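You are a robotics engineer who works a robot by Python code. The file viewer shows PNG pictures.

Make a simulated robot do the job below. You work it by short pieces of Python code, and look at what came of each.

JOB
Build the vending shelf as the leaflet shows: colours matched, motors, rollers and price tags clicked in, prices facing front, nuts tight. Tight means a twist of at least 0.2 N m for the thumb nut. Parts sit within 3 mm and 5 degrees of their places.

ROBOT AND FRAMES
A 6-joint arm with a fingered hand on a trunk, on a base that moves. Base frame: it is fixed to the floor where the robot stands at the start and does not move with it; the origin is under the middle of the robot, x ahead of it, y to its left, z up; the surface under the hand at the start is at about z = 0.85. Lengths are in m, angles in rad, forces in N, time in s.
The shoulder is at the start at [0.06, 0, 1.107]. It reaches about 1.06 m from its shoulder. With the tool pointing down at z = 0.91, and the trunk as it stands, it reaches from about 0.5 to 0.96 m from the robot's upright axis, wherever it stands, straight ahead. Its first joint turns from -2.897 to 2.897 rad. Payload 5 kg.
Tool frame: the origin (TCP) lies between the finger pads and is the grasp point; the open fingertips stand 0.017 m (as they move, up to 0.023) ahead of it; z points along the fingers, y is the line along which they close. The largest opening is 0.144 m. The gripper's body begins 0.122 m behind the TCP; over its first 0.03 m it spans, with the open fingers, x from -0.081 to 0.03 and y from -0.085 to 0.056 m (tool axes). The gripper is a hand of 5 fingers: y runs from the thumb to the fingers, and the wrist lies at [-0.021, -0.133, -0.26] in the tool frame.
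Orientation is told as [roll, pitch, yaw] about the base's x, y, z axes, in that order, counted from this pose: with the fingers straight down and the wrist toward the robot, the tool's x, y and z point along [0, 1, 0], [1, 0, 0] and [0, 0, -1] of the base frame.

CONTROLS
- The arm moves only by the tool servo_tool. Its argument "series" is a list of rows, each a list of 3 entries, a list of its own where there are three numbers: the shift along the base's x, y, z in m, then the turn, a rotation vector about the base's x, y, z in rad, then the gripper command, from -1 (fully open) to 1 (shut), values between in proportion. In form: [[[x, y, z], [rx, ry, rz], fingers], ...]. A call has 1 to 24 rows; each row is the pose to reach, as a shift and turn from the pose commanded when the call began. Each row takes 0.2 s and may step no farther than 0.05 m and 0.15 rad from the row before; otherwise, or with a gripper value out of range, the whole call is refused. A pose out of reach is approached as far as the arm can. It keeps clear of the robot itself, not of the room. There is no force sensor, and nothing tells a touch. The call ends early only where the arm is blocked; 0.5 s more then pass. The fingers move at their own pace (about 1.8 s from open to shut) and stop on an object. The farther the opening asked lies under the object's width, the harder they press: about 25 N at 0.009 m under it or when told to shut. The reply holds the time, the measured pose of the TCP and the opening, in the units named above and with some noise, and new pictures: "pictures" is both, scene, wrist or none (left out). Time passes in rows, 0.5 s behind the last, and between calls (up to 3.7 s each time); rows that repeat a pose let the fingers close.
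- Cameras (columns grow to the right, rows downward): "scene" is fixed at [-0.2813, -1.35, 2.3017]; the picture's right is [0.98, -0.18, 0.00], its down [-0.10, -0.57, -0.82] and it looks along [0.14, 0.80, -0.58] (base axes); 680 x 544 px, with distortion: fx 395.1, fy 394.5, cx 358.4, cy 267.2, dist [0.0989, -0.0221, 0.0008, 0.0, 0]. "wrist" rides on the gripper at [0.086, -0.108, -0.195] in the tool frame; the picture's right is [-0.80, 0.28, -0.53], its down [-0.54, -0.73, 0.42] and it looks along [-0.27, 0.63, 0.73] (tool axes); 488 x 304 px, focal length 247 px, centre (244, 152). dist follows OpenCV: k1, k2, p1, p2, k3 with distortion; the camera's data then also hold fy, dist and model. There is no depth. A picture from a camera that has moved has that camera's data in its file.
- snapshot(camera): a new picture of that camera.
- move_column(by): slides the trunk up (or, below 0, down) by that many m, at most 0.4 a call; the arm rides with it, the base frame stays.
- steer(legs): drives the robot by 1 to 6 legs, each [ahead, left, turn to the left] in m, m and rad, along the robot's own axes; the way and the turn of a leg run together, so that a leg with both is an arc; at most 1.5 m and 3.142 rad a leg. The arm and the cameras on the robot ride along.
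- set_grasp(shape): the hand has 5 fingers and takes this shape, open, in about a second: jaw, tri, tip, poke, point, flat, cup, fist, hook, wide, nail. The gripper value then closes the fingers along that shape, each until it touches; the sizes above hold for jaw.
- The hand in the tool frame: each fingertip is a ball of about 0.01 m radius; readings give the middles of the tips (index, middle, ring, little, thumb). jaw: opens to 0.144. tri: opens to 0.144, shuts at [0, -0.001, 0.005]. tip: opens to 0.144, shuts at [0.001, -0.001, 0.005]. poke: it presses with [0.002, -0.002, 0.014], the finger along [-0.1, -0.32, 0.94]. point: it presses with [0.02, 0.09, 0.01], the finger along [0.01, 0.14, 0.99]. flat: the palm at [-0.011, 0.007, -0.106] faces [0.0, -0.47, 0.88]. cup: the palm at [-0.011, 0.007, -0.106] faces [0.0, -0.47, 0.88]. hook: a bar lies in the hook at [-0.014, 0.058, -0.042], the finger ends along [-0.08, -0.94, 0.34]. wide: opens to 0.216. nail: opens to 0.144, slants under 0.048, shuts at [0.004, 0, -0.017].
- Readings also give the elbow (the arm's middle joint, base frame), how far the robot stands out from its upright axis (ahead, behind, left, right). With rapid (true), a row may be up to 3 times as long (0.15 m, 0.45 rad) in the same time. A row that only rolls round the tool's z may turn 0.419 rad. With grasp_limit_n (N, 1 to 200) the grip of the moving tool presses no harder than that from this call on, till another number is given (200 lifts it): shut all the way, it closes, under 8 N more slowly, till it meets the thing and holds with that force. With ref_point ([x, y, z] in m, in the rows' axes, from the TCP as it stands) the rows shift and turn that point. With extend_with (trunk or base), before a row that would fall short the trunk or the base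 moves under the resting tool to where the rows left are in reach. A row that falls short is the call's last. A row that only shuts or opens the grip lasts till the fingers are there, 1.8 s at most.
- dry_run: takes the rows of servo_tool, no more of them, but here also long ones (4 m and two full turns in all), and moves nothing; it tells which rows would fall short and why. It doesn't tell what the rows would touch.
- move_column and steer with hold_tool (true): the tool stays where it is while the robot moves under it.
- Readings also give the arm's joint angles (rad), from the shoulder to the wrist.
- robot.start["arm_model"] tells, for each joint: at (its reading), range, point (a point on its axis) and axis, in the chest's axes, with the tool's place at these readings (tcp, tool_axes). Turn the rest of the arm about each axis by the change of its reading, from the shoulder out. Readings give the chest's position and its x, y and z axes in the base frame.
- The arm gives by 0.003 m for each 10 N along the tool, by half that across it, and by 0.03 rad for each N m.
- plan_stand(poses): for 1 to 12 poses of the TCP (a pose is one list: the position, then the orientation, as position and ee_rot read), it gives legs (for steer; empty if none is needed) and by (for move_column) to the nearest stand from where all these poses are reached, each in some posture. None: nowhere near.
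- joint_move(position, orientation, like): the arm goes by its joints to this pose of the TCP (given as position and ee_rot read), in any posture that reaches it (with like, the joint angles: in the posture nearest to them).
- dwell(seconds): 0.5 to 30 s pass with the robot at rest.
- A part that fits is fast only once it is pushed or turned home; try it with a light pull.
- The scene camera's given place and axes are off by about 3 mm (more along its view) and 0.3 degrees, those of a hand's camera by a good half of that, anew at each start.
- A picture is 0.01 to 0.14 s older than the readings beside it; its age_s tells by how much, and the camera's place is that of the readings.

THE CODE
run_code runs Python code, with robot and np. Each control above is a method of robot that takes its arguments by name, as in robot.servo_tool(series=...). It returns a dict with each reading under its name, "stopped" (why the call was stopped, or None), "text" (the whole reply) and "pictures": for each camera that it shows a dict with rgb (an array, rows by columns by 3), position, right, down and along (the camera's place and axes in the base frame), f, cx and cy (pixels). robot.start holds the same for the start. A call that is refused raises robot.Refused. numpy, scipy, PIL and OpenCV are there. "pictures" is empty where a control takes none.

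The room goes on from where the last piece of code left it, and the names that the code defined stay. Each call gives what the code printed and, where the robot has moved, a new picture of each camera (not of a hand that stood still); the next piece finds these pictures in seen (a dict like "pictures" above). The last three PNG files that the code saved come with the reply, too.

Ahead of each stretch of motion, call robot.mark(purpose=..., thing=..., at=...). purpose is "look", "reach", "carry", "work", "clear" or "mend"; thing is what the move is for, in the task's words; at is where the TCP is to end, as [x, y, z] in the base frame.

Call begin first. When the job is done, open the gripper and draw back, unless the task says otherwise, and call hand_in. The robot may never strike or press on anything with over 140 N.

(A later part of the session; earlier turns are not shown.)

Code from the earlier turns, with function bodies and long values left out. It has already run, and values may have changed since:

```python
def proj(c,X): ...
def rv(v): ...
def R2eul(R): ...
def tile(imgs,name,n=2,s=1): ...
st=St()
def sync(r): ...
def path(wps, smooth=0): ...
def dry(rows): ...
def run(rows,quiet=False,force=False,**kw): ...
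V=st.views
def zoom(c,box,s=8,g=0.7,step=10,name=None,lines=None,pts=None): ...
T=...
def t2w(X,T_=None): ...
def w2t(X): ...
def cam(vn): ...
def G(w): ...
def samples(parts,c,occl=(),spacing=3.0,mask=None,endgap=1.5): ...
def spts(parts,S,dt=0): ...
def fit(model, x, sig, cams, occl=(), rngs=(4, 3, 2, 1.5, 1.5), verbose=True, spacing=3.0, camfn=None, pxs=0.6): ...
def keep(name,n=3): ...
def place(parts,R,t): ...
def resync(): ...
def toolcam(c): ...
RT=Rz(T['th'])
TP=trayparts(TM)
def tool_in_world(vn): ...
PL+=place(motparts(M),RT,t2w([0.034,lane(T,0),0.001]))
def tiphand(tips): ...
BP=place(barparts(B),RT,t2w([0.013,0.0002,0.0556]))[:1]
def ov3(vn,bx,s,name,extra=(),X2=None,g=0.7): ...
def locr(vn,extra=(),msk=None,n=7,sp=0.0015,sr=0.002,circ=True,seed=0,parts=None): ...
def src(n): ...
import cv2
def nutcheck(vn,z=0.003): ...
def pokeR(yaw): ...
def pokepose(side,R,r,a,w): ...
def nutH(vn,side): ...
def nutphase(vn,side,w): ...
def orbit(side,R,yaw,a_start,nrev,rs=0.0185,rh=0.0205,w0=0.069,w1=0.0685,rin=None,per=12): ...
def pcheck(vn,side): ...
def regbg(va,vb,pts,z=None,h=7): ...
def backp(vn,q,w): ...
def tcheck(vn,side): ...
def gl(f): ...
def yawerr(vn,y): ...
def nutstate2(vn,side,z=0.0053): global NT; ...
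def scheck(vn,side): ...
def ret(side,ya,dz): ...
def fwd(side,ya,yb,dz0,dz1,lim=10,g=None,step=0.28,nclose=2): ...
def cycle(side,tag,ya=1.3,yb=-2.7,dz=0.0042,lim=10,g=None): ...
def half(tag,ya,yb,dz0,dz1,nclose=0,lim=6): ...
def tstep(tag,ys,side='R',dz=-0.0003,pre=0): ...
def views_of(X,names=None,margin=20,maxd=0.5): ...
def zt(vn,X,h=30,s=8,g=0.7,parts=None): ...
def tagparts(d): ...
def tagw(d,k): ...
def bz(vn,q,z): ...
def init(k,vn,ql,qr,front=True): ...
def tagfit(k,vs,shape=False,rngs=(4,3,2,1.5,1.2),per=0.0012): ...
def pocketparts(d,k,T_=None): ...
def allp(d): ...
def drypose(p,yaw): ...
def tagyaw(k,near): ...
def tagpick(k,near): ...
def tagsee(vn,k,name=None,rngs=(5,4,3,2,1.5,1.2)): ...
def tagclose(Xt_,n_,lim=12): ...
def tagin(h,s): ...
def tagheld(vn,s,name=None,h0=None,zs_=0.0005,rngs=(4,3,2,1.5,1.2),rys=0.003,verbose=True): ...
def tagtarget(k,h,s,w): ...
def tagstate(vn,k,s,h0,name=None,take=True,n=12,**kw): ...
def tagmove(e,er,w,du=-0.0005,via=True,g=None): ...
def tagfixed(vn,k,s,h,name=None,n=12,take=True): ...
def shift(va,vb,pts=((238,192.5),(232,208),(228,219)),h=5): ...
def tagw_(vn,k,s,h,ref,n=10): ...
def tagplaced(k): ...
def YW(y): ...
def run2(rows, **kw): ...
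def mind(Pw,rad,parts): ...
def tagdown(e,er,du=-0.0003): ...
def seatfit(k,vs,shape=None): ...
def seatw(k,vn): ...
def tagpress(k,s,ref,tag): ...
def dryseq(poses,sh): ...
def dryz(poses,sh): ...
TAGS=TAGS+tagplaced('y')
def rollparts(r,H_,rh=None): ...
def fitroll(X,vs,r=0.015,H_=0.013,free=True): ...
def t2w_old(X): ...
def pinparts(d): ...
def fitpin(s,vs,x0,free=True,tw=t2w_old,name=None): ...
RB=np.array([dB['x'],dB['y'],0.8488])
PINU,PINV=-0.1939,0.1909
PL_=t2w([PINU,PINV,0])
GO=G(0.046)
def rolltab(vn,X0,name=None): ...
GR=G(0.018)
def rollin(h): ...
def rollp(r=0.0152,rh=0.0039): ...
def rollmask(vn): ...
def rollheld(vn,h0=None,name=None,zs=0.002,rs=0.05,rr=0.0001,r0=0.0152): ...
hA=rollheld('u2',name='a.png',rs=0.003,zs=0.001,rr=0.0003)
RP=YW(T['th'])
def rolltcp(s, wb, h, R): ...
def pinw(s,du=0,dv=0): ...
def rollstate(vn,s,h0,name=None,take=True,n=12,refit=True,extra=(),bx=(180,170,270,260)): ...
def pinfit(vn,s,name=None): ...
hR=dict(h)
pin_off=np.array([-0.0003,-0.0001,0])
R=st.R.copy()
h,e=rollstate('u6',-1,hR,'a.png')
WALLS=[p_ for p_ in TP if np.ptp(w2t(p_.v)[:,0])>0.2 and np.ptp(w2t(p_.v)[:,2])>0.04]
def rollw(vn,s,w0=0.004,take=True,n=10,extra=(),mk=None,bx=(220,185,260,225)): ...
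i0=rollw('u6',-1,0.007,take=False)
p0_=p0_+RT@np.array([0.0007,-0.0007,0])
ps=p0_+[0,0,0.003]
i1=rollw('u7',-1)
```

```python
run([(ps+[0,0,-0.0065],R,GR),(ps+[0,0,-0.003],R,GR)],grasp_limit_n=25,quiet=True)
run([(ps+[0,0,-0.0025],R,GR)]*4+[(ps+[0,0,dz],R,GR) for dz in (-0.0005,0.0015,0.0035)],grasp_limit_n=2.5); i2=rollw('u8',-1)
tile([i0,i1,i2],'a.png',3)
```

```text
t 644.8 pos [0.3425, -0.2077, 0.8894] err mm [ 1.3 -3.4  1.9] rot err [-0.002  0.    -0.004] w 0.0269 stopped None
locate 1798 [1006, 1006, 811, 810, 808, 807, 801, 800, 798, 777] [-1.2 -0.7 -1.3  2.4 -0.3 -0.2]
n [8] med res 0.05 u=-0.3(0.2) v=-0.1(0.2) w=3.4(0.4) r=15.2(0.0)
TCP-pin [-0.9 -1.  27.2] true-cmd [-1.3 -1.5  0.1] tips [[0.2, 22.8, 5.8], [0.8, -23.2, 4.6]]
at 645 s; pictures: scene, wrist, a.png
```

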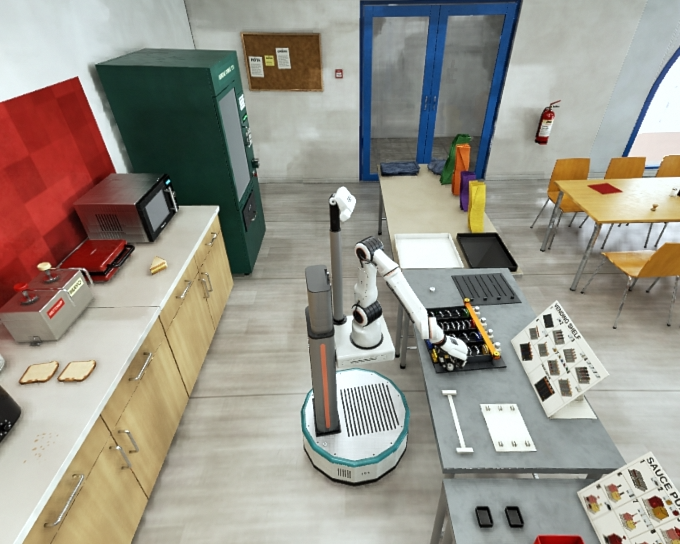

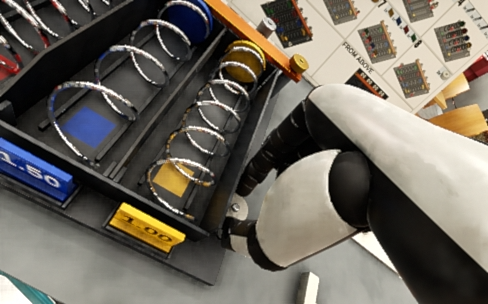

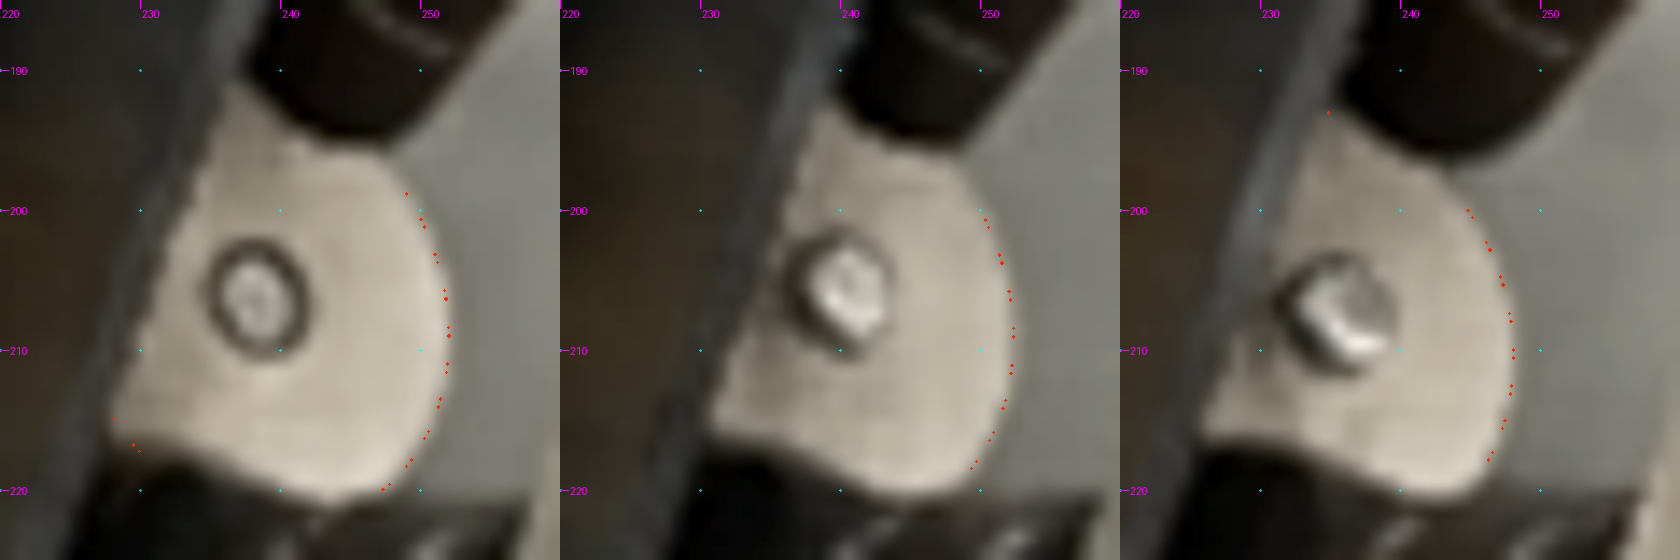

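```python
ROLL=place(rollp()[:1],RT,t2w([PINU,-PINV,0.0033]))
p=st.p.copy()
robot.mark(purpose='clear',thing='roller',at=[float(x) for x in p+[0,-0.006,0.085]])
run([(p,R,G(0.042)),(p+[0,-0.001,0.015],R,GO),(p+[0,-0.003,0.045],R,GO),(p+[0,-0.005,0.072],R,GO),(p+[0,-0.006,0.085],R,GO)],grasp_limit_n=9); keep('u9')
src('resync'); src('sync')
m=np.zeros((304,488),np.uint8); q=proj(toolcam(V['u9']),np.array(V['u9']['tips'])[4]); cv2.circle(m,(int(q[0]),int(q[1])),14,1,-1)
i3=rollw('u9',-1,take=False,mk=m,bx=(180,195,240,255)); tile([zoom(V['u9'],(180,195,240,255),14,0.9),i3],'a.png',2)
```

```text
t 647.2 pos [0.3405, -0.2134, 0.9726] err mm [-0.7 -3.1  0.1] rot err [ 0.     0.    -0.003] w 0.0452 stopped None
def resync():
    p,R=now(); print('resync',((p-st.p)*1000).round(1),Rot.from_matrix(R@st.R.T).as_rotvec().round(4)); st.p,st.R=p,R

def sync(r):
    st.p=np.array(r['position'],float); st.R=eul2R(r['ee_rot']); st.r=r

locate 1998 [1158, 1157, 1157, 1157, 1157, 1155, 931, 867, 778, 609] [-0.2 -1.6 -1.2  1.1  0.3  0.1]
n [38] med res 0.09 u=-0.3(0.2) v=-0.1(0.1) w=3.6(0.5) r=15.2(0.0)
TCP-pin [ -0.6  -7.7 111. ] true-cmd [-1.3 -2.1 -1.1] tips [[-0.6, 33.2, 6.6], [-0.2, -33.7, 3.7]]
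at 647 s; pictures: scene, wrist, a.png
```

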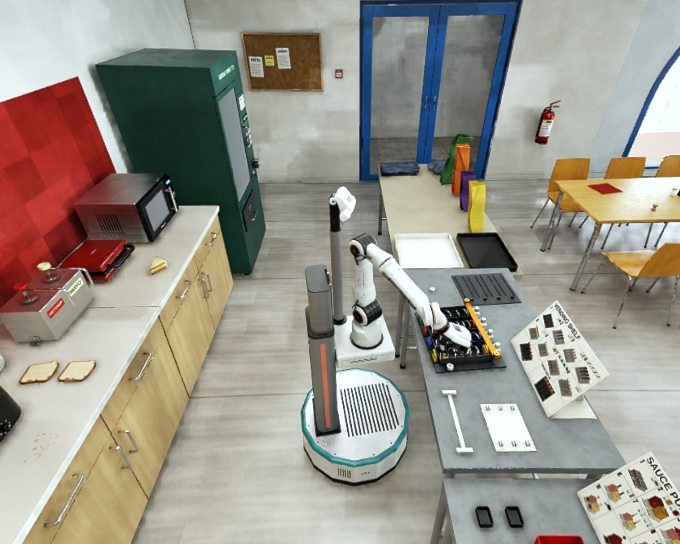

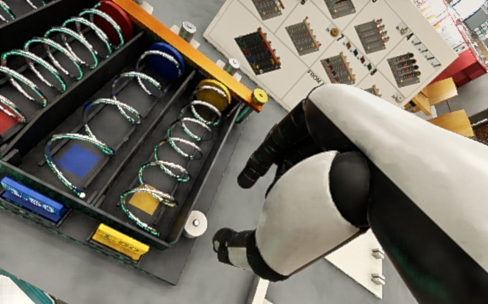

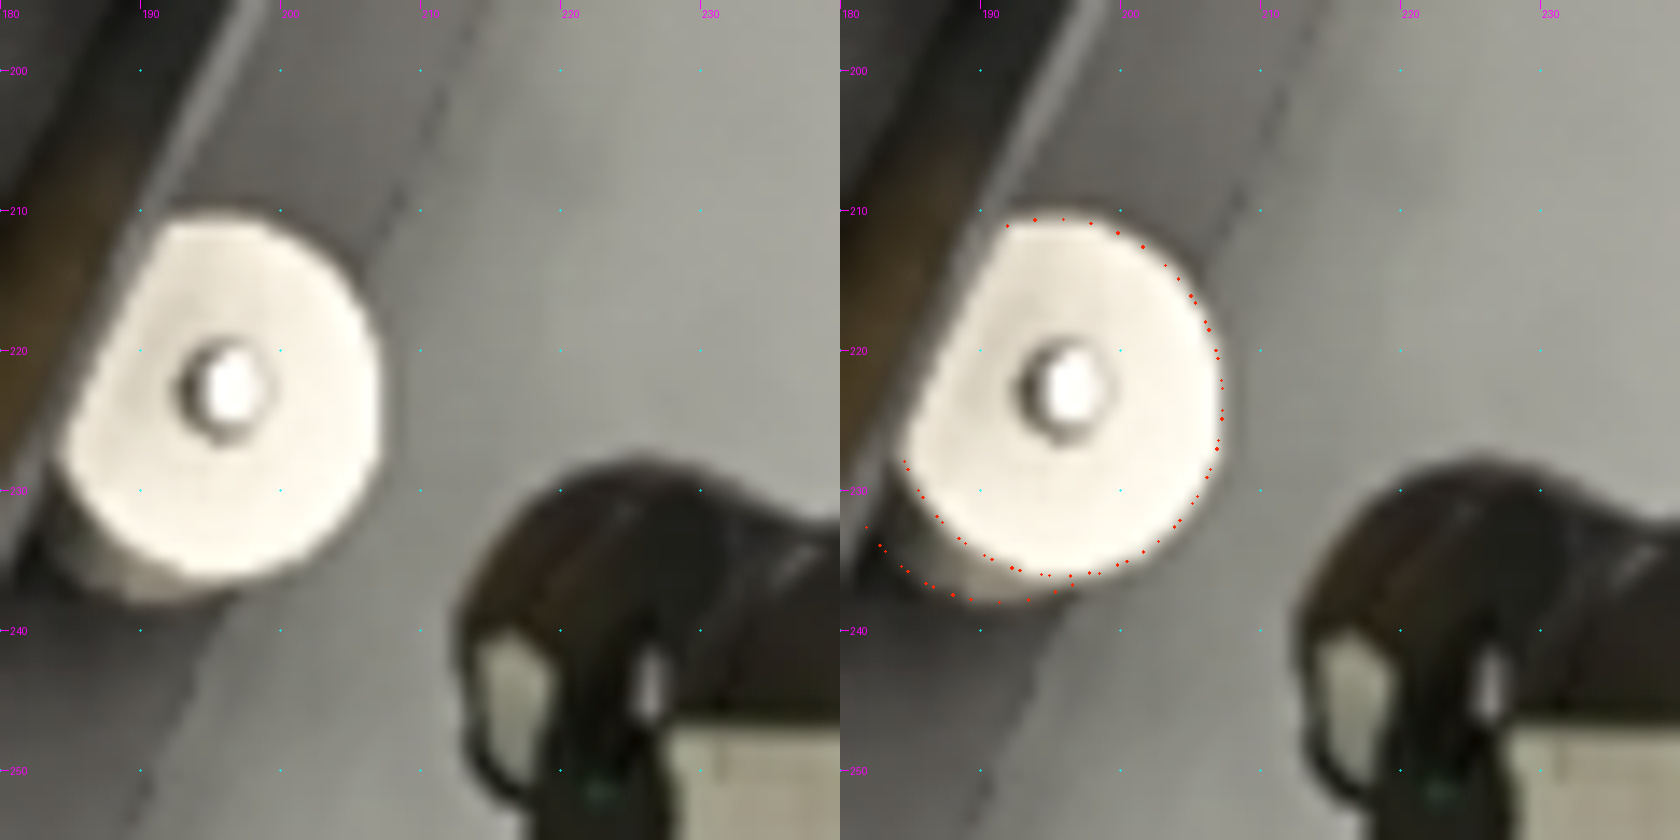

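```python
robot.mark(purpose='reach',thing='roller',at=[float(x) for x in RB+[0,0,0.019]])
g=st.g; r=robot.steer(legs=[[-0.09,0,0]]); print(r['text']); sync(r); resync(); st.g=g
YB=0.2
RBh=RB+[0,0,0.066]-YW(YB)@np.array([0,0.0008,0])
rows=path([(np.array([0.37,-0.07,0.985]),YW(0.02),GO,0.047),(np.array([0.42,0.15,0.985]),YW(0.12),GO,0.047),(RBh+[-0.006,-0.04,0.04],YW(YB),GO,0.046),(RBh+[0,0,0.008],YW(YB),GO,0.03),(RBh,None,GO)],smooth=2)
Hm=tiphand(V['u9']['tips'])
for r_ in rows:
    Pw=r_[0]+Hm[:,:3]@r_[1].T; print(np.round(r_[0],3),round(R2eul(r_[1])[2],2),round(mind(Pw,Hm[:,3],TP+PL+BP+TAGS)*1000),end=' | ')
print(len(rows),dry(rows))
```

```text
time_s: 648.6
position: [0.2519, -0.213, 0.9724]
ee_rot: [0.001, 0.0, -0.051]
gripper_width: 0.0452
shape: tip
fingertips: [[-0.0006, 0.0332, 0.0066], [-0.013, -0.0065, -0.0677], [-0.0348, -0.0103, -0.0785], [-0.0511, -0.012, -0.088], [-0.0002, -0.0337, 0.0037]]
joint angles: [0.991, -0.192, 0.0, 2.206, 0.442, 0.977, -1.592]
elbow: [-0.1001, 0.0906, 1.371]
trunk travel left (down, up): [-0.427, 0.163]
robot x, y, heading: [-0.1448, 0.0676, 0.011]
stands out: [0.459, 0.319, 0.319, 0.379]
chest position: [-0.1428, 0.0678, 1.0184]
chest axes: [[0.9998, 0.0174, -0.0001], [-0.0174, 0.9998, 0.0002], [0.0001, -0.0002, 1.0]]
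resync [ 0.4  0.3 -0.5] [-0.001   0.0015  0.0017]
[ 0.282 -0.177  0.975] -0.03 50 | [ 0.311 -0.141  0.978] -0.01 66 | [ 0.339 -0.105  0.982] 0.0 58 | [ 0.363 -0.067  0.984] 0.02 67 | [ 0.379 -0.025  0.985] 0.04 61 | [0.39  0.018 0.985] 0.06 69 | [0.4   0.062 0.985] 0.08 61 | [0.41  0.106 0.985] 0.1 69 | [0.419 0.15  0.982] 0.12 57 | [0.426 0.195 0.977] 0.14 62 | [0.433 0.239 0.97 ] 0.16 86 | [0.44  0.283 0.962] 0.18 119 | [0.445 0.32  0.952] 0.19 142 | [0.449 0.346 0.939] 0.2 157 | [0.451 0.361 0.926] 0.2 161 | [0.452 0.369 0.915] 0.2 162 | 16 True
at 649 s; pictures: scene, wrist
```

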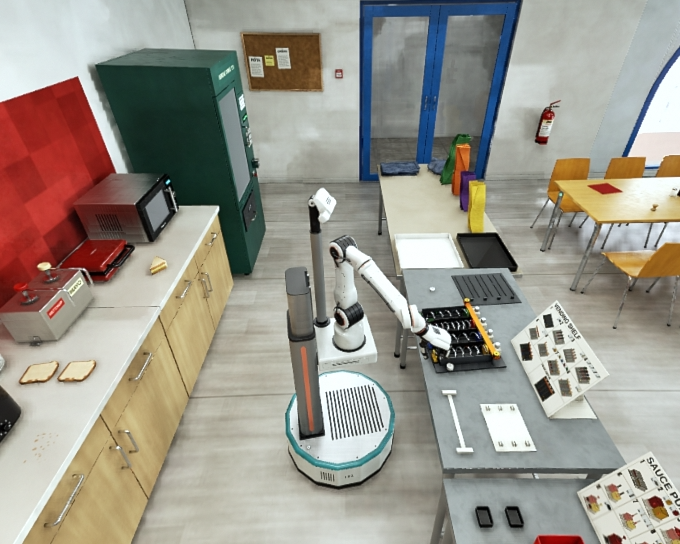

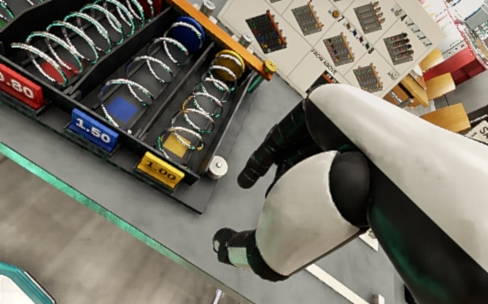

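```python
keep('u10')
run(rows,grasp_limit_n=9); keep('u11')
XB,pm=rolltab('u11',RB,'a.png')
```

```text
t 652.9 pos [0.4521, 0.3676, 0.917] err mm [-0.4 -1.3  2.2] rot err [-0.001 -0.002  0.001] w 0.0452 stopped None
n [49] med res 0.09 x=452.1(0.4) y=370.4(0.3) z=848.8(0.8) r=15.3(0.1)
roller [0.4521 0.3704 0.8488] meas-cmd [-0.4 -1.3  2.2] in tool [ 2.8  0.6 68.2]
at 653 s; pictures: scene, wrist, a.png
```

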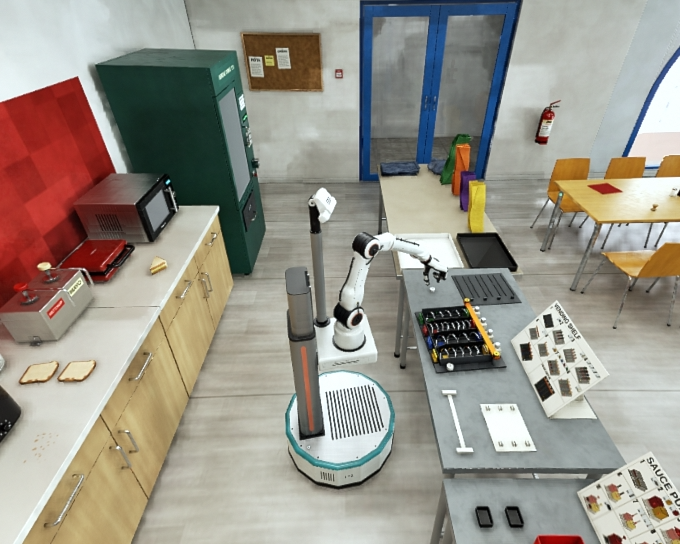

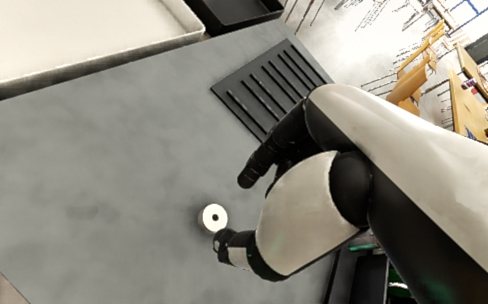

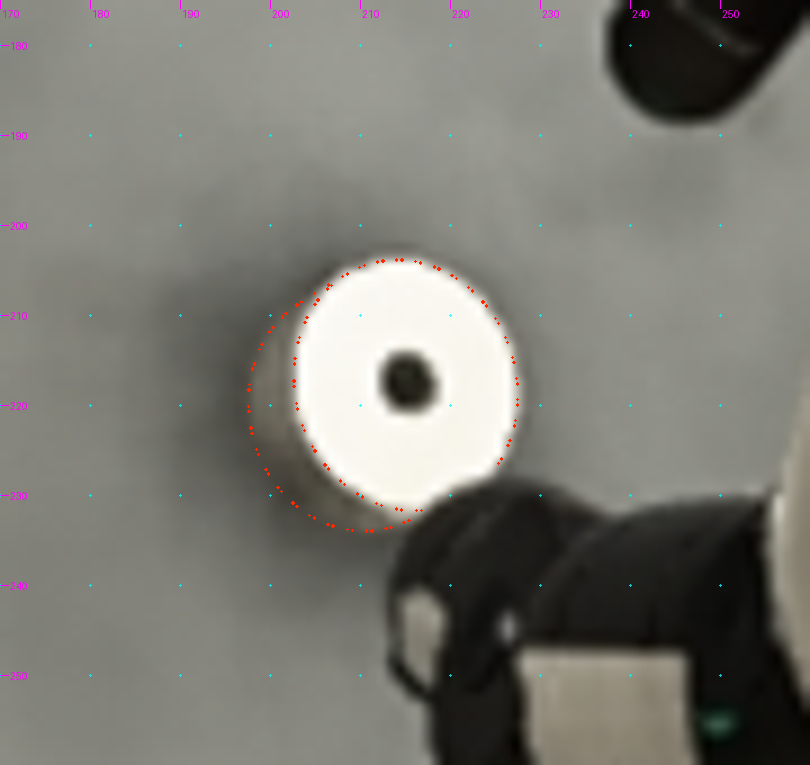

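```python
pg=st.p+st.R@np.array([0.0029,-0.0006,0]); pg[2]=0.8672; R=st.R.copy()
run([(pg+[0,0,dz],R,GO) for dz in (0.030,0.015,0.005,0.0005)]+[(pg,R,GO),(pg,R,GR),(pg,R,GR)],grasp_limit_n=9); keep('u12'); print(st.r['fingertips'])
hB=rollheld('u12',hA,name='a.png',rs=0.003,zs=0.001,rr=0.0001,r0=hA['r'])
```

```text
t 655.3 pos [0.4503, 0.3701, 0.8681] err mm [-1.  -1.5  0.9] rot err [-0.001 -0.     0.001] w 0.0249 stopped None
[[0.0011, 0.0228, 0.0056], [-0.012, -0.0042, -0.0759], [-0.035, -0.0099, -0.087], [-0.0511, -0.0096, -0.0962], [0.0004, -0.0232, 0.0038]]
n [51] med res 0.13 x=-2.9(0.4) y=1.2(0.4) z=6.0(0.8) rx=0.0(3.0) ry=2.8(2.9) r=15.2(0.1) rh=3.8(0.1)
at 655 s; pictures: scene, wrist, a.png
```

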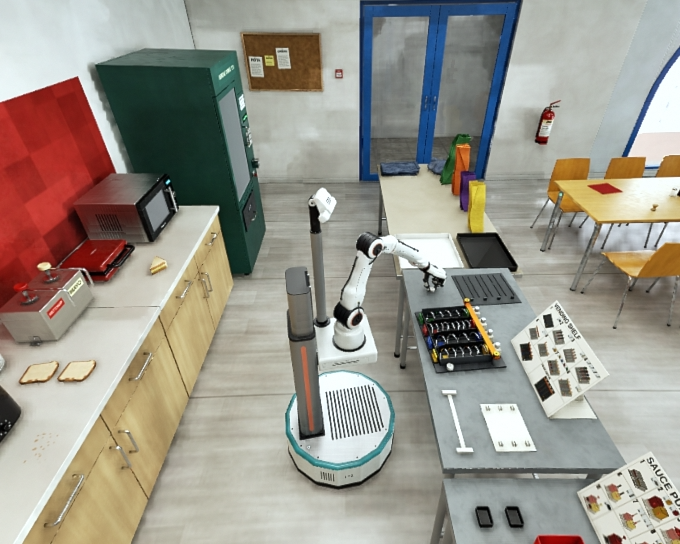

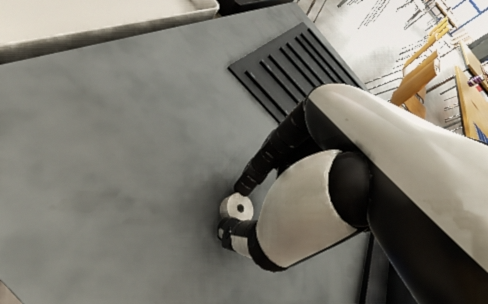

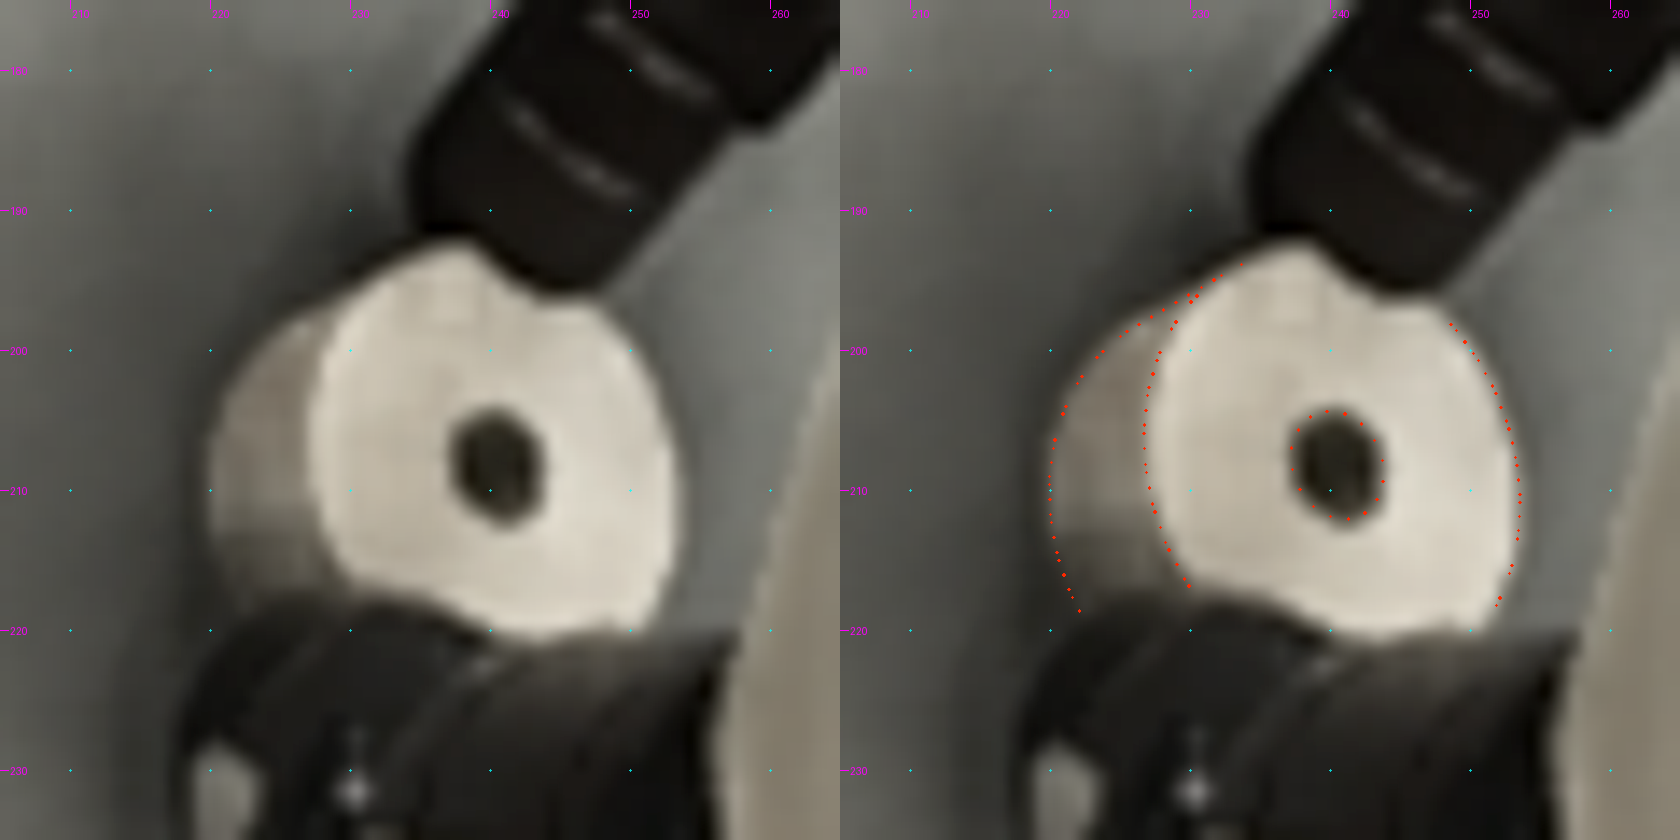

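```python
robot.mark(purpose='carry',thing='roller',at=[float(x) for x in PL_+[0,0,0.023]])
run([(pg+[0,0,dz],R,GR) for dz in (0.003,0.008,0.015)],grasp_limit_n=9); keep('u13'); print(st.r['fingertips'])
hB3=rollheld('u13',hB,name='a.png',zs=0.001,rr=0.00003,r0=hB['r'])
```

```text
t 656.3 pos [0.4513, 0.3711, 0.8837] err mm [-0.  -0.5  1.5] rot err [-0.001 -0.002 -0.001] w 0.0249 stopped None
[[0.0011, 0.0228, 0.0056], [-0.0124, -0.0028, -0.0844], [-0.0364, -0.0058, -0.0932], [-0.0539, -0.0067, -0.0999], [0.0004, -0.0232, 0.0038]]
n [51] med res 0.08 x=-3.0(0.3) y=1.1(0.4) z=5.9(0.7) rx=14.6(14.1) ry=34.9(9.1) r=15.2(0.0) rh=3.9(0.1)
at 656 s; pictures: scene, wrist, a.png
```

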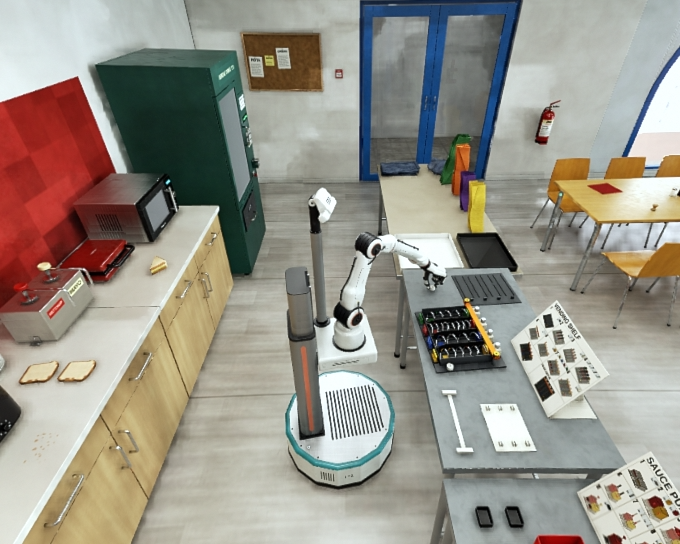

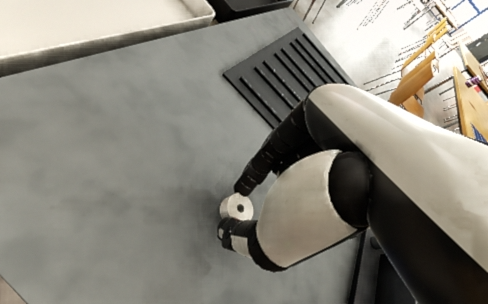

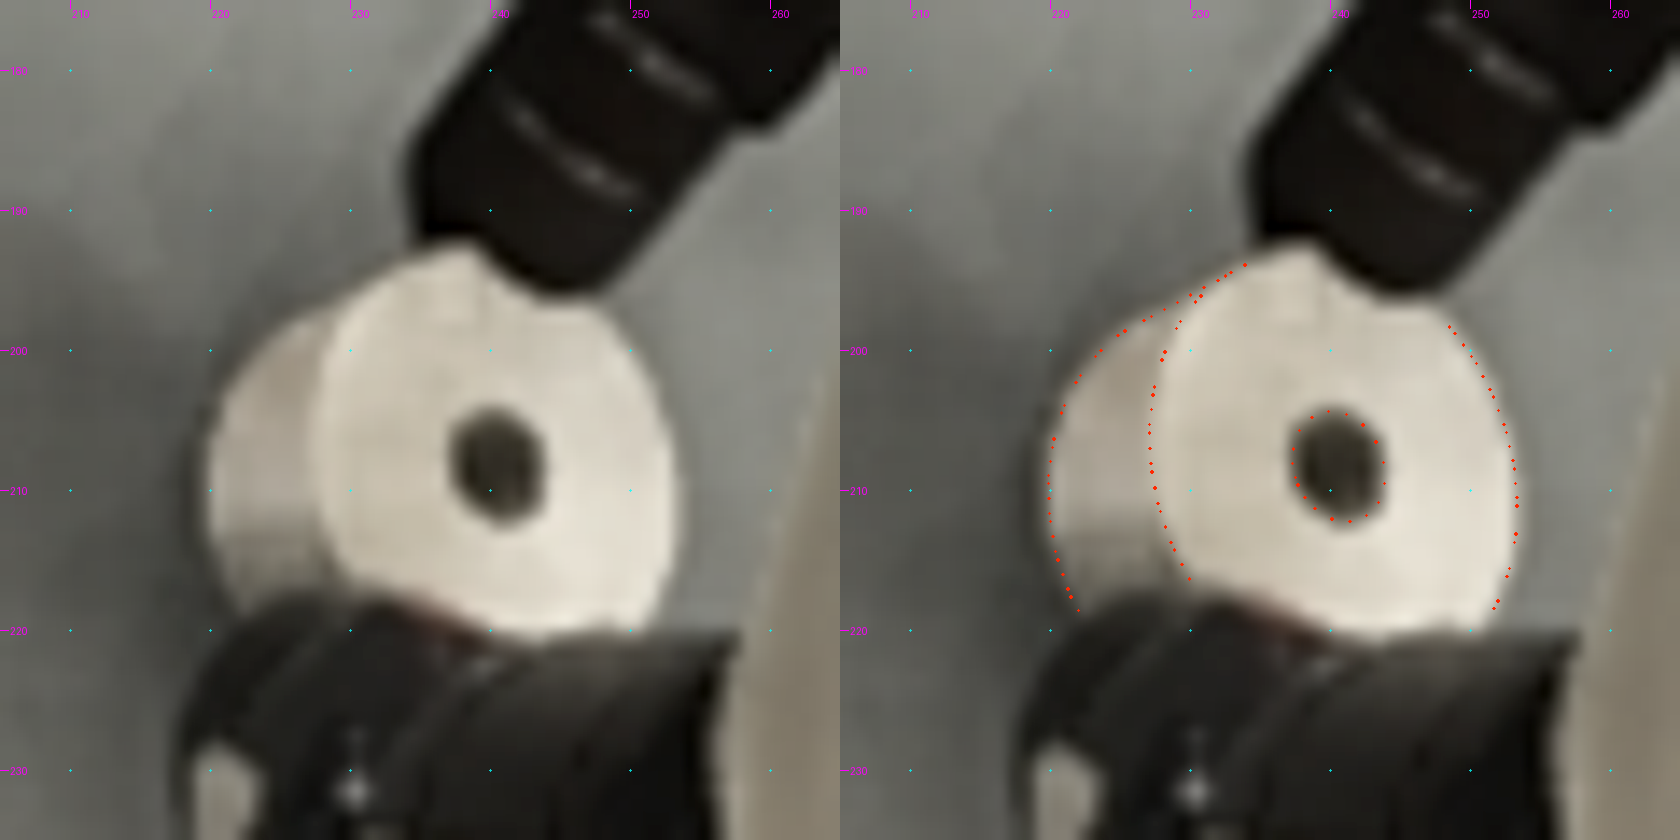

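```python
hR=dict(hB); hR['x']=-0.0029
ph=rolltcp(1,0.062,hR,RP); print(ph)
rows=path([(st.p+[-0.004,-0.008,0.03],YW(0.18),GR,0.016),(np.array([0.405,0.275,0.95]),YW(0.06),GR,0.038),(ph+[0.008,0.018,0.007],YW(T['th']+0.015),GR,0.036),(ph,RP,GR,0.011)],smooth=2)
Hm=tiphand(V['u13']['tips'])
for r_ in rows:
    Pw=r_[0]+Hm[:,:3]@r_[1].T; print(np.round(r_[0],3),round(R2eul(r_[1])[2],2),round(mind(Pw,Hm[:,3],TP+PL+BP+TAGS)*1000),end=' | ')
pe=rolltcp(1,0.0,hR,RP); Pw=pe+Hm[:,:3]@RP.T; X=w2t(Pw); ins=(X[:,1]-Hm[:,3]<0.173); print('\nlowest hand part over the tray, w',((X[ins,2]-Hm[ins,3]).min()*1000).round(1))
print(dry(rows+[(pe-[0,0,0.008],RP,GR)]))
run(rows,grasp_limit_n=9); keep('u14')
```

```text
[0.3582 0.1795 0.942 ]
[0.449 0.366 0.897] 0.19 153 | [0.443 0.354 0.911] 0.17 154 | [0.432 0.332 0.925] 0.14 143 | [0.419 0.305 0.937] 0.1 125 | [0.405 0.276 0.945] 0.06 106 | [0.392 0.249 0.949] 0.03 86 | [0.38  0.224 0.949] -0.0 65 | [0.37  0.204 0.948] -0.02 47 | [0.363 0.19  0.945] -0.04 35 | [0.358 0.18  0.942] -0.05 26 | 
lowest hand part over the tray, w 77.1
True
t 659.3 pos [0.3591, 0.1787, 0.9437] err mm [ 0.9 -0.8  1.7] rot err [-0.005 -0.003  0.003] w 0.0249 stopped None
at 659 s; pictures: scene, wrist
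```

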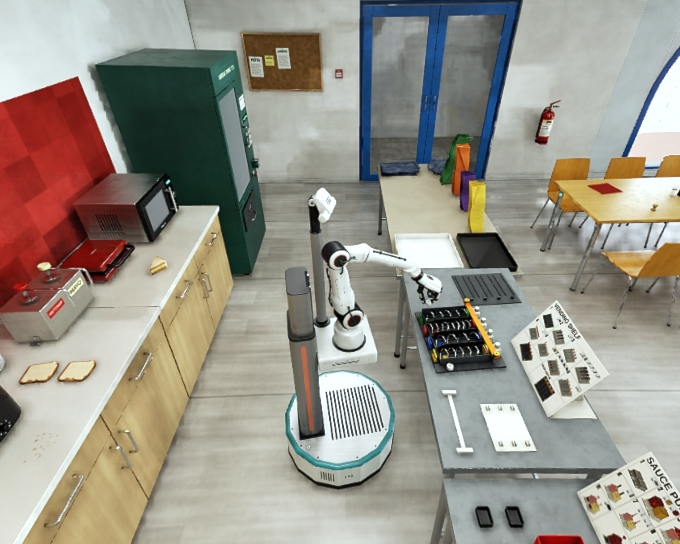

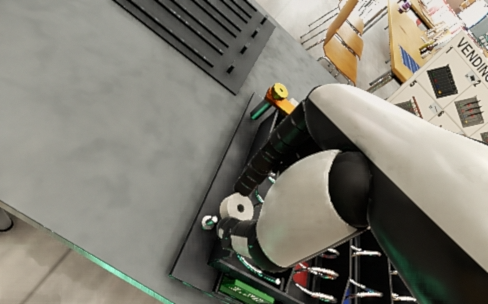

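```python
h,e=rollstate('u14',1,hR,'a.png',take=False)
dp=pinfit('u14',1,'b.png'); print(proj(cam('u14'),t2w([PINU,PINV,0.0215])))
ov3('u14',(160,70,400,304),4,'c.png',extra=TAGS)
```

```text
n [52] med res 0.08 x=-2.9(0.2) y=1.2(0.2) z=5.7(0.4) rx=0.7(11.3) ry=34.7(8.7) r=15.3(0.0) rh=3.8(0.1)
locate 593 [338, 337, 336, 335, 334, 267, 267, 267, 266, 259, 257, 205] [-0.9  1.   0.  -0.4  0.   1.5]
roller bottom - pin foot (u,v,w) [-1.7  0.3 62.7] axis [  -1.  -29. 1000.] true-cmd [-1.7 -0.   0.4] tips [[1.1, 22.8, 5.6], [0.4, -23.2, 3.8]]
n [55] med res 0.32 u=0.3(0.2) v=-0.1(0.2) e=-0.1(0.1)
[215.5448 219.1422]
at 659 s; pictures: a.png, b.png, c.png
```

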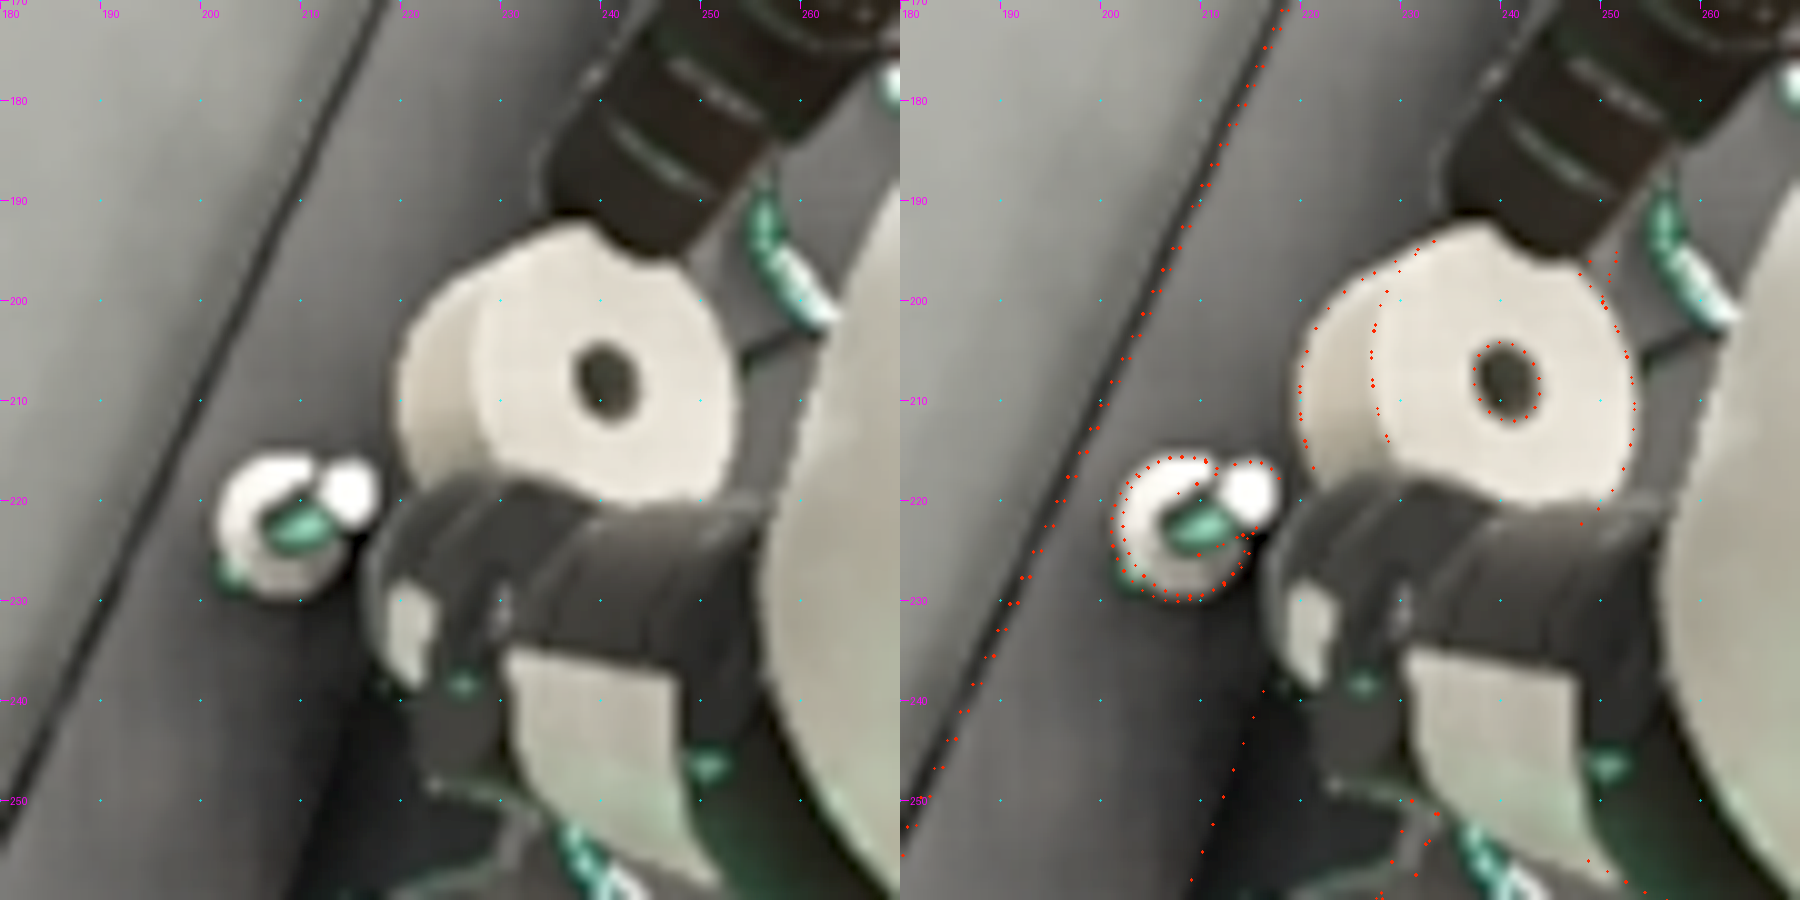

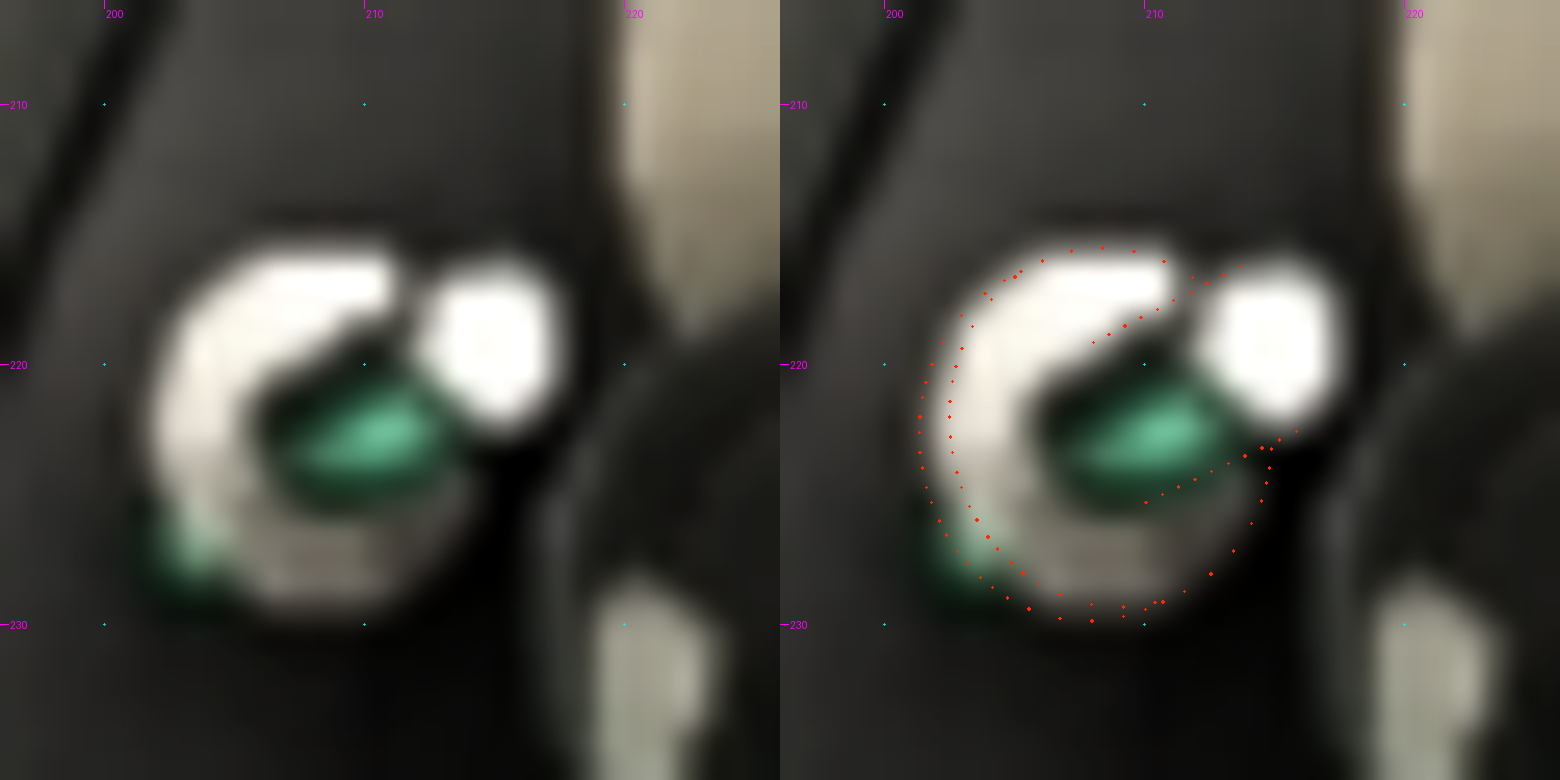

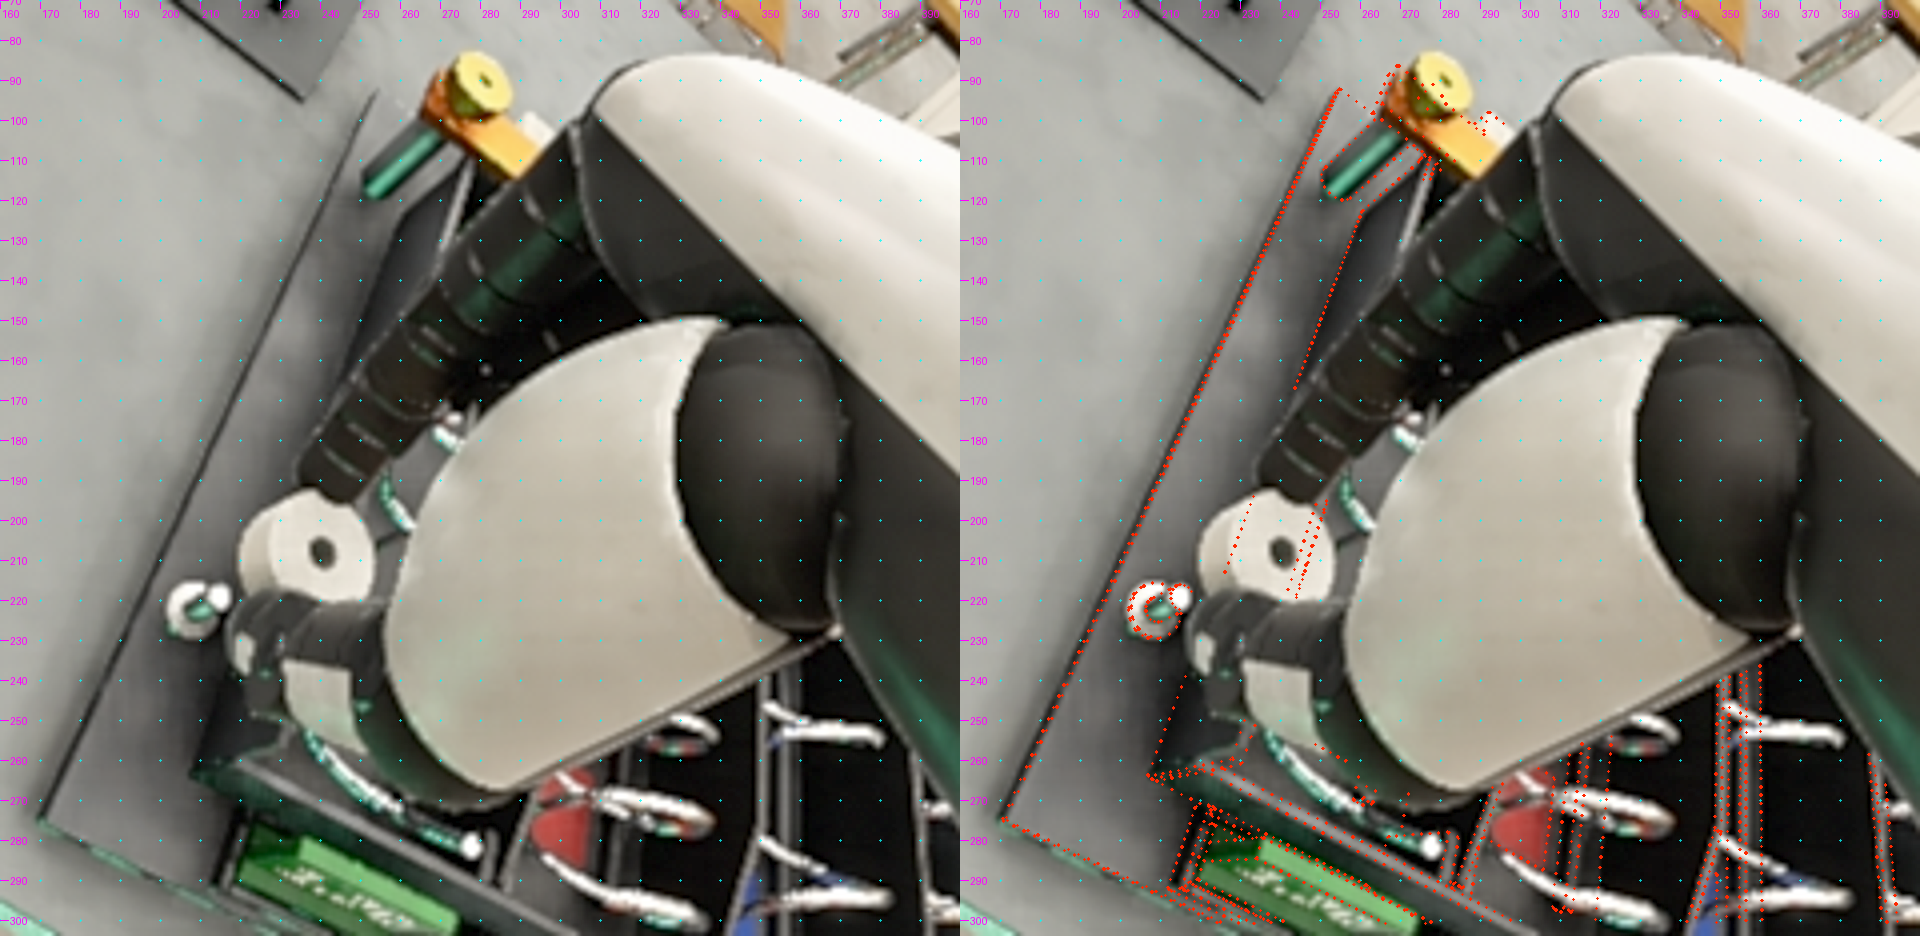

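```python
hR=dict(h); pin_off=np.array([0.0003,0.0,0])
R=rv(RT@np.array([-0.016,0,0]))@st.R; Rl,tl=rollin(hR)
p0_=st.p-RT@(e-pin_off)+st.R@tl-R@tl
run([(p0_+[0,0,w],R,GR) for w in (0.05,0.039,0.030,0.0255)],grasp_limit_n=9)
h,e=rollstate('u15',1,hR,'a.png'); dp=pinfit('u15',1,'b.png')
```

```text
t 660.5 pos [0.3597, 0.1801, 0.9058] err mm [-0.5  0.7  1. ] rot err [0.001 0.001 0.003] w 0.0249 stopped None
n [52] med res 0.08 x=-3.0(0.2) y=1.2(0.2) z=5.6(0.4) rx=-11.9(11.5) ry=32.3(8.8) r=15.3(0.0) rh=3.8(0.1)
locate 523 [268, 268, 267, 267, 267, 267, 267, 267, 267, 209, 207, 204] [-0.8 -0.8 -0.5  1.2 -1.2 -0.4]
roller bottom - pin foot (u,v,w) [ 0.6  0.1 24.9] axis [ -11.  -18. 1000.] true-cmd [-1.5  0.1 -0.3] tips [[1.1, 22.8, 5.6], [0.4, -23.2, 3.8]]
n [30] med res 0.26 u=-0.2(0.3) v=0.2(0.4) e=-0.1(0.3)
at 661 s; pictures: scene, wrist, a.png, b.png
```

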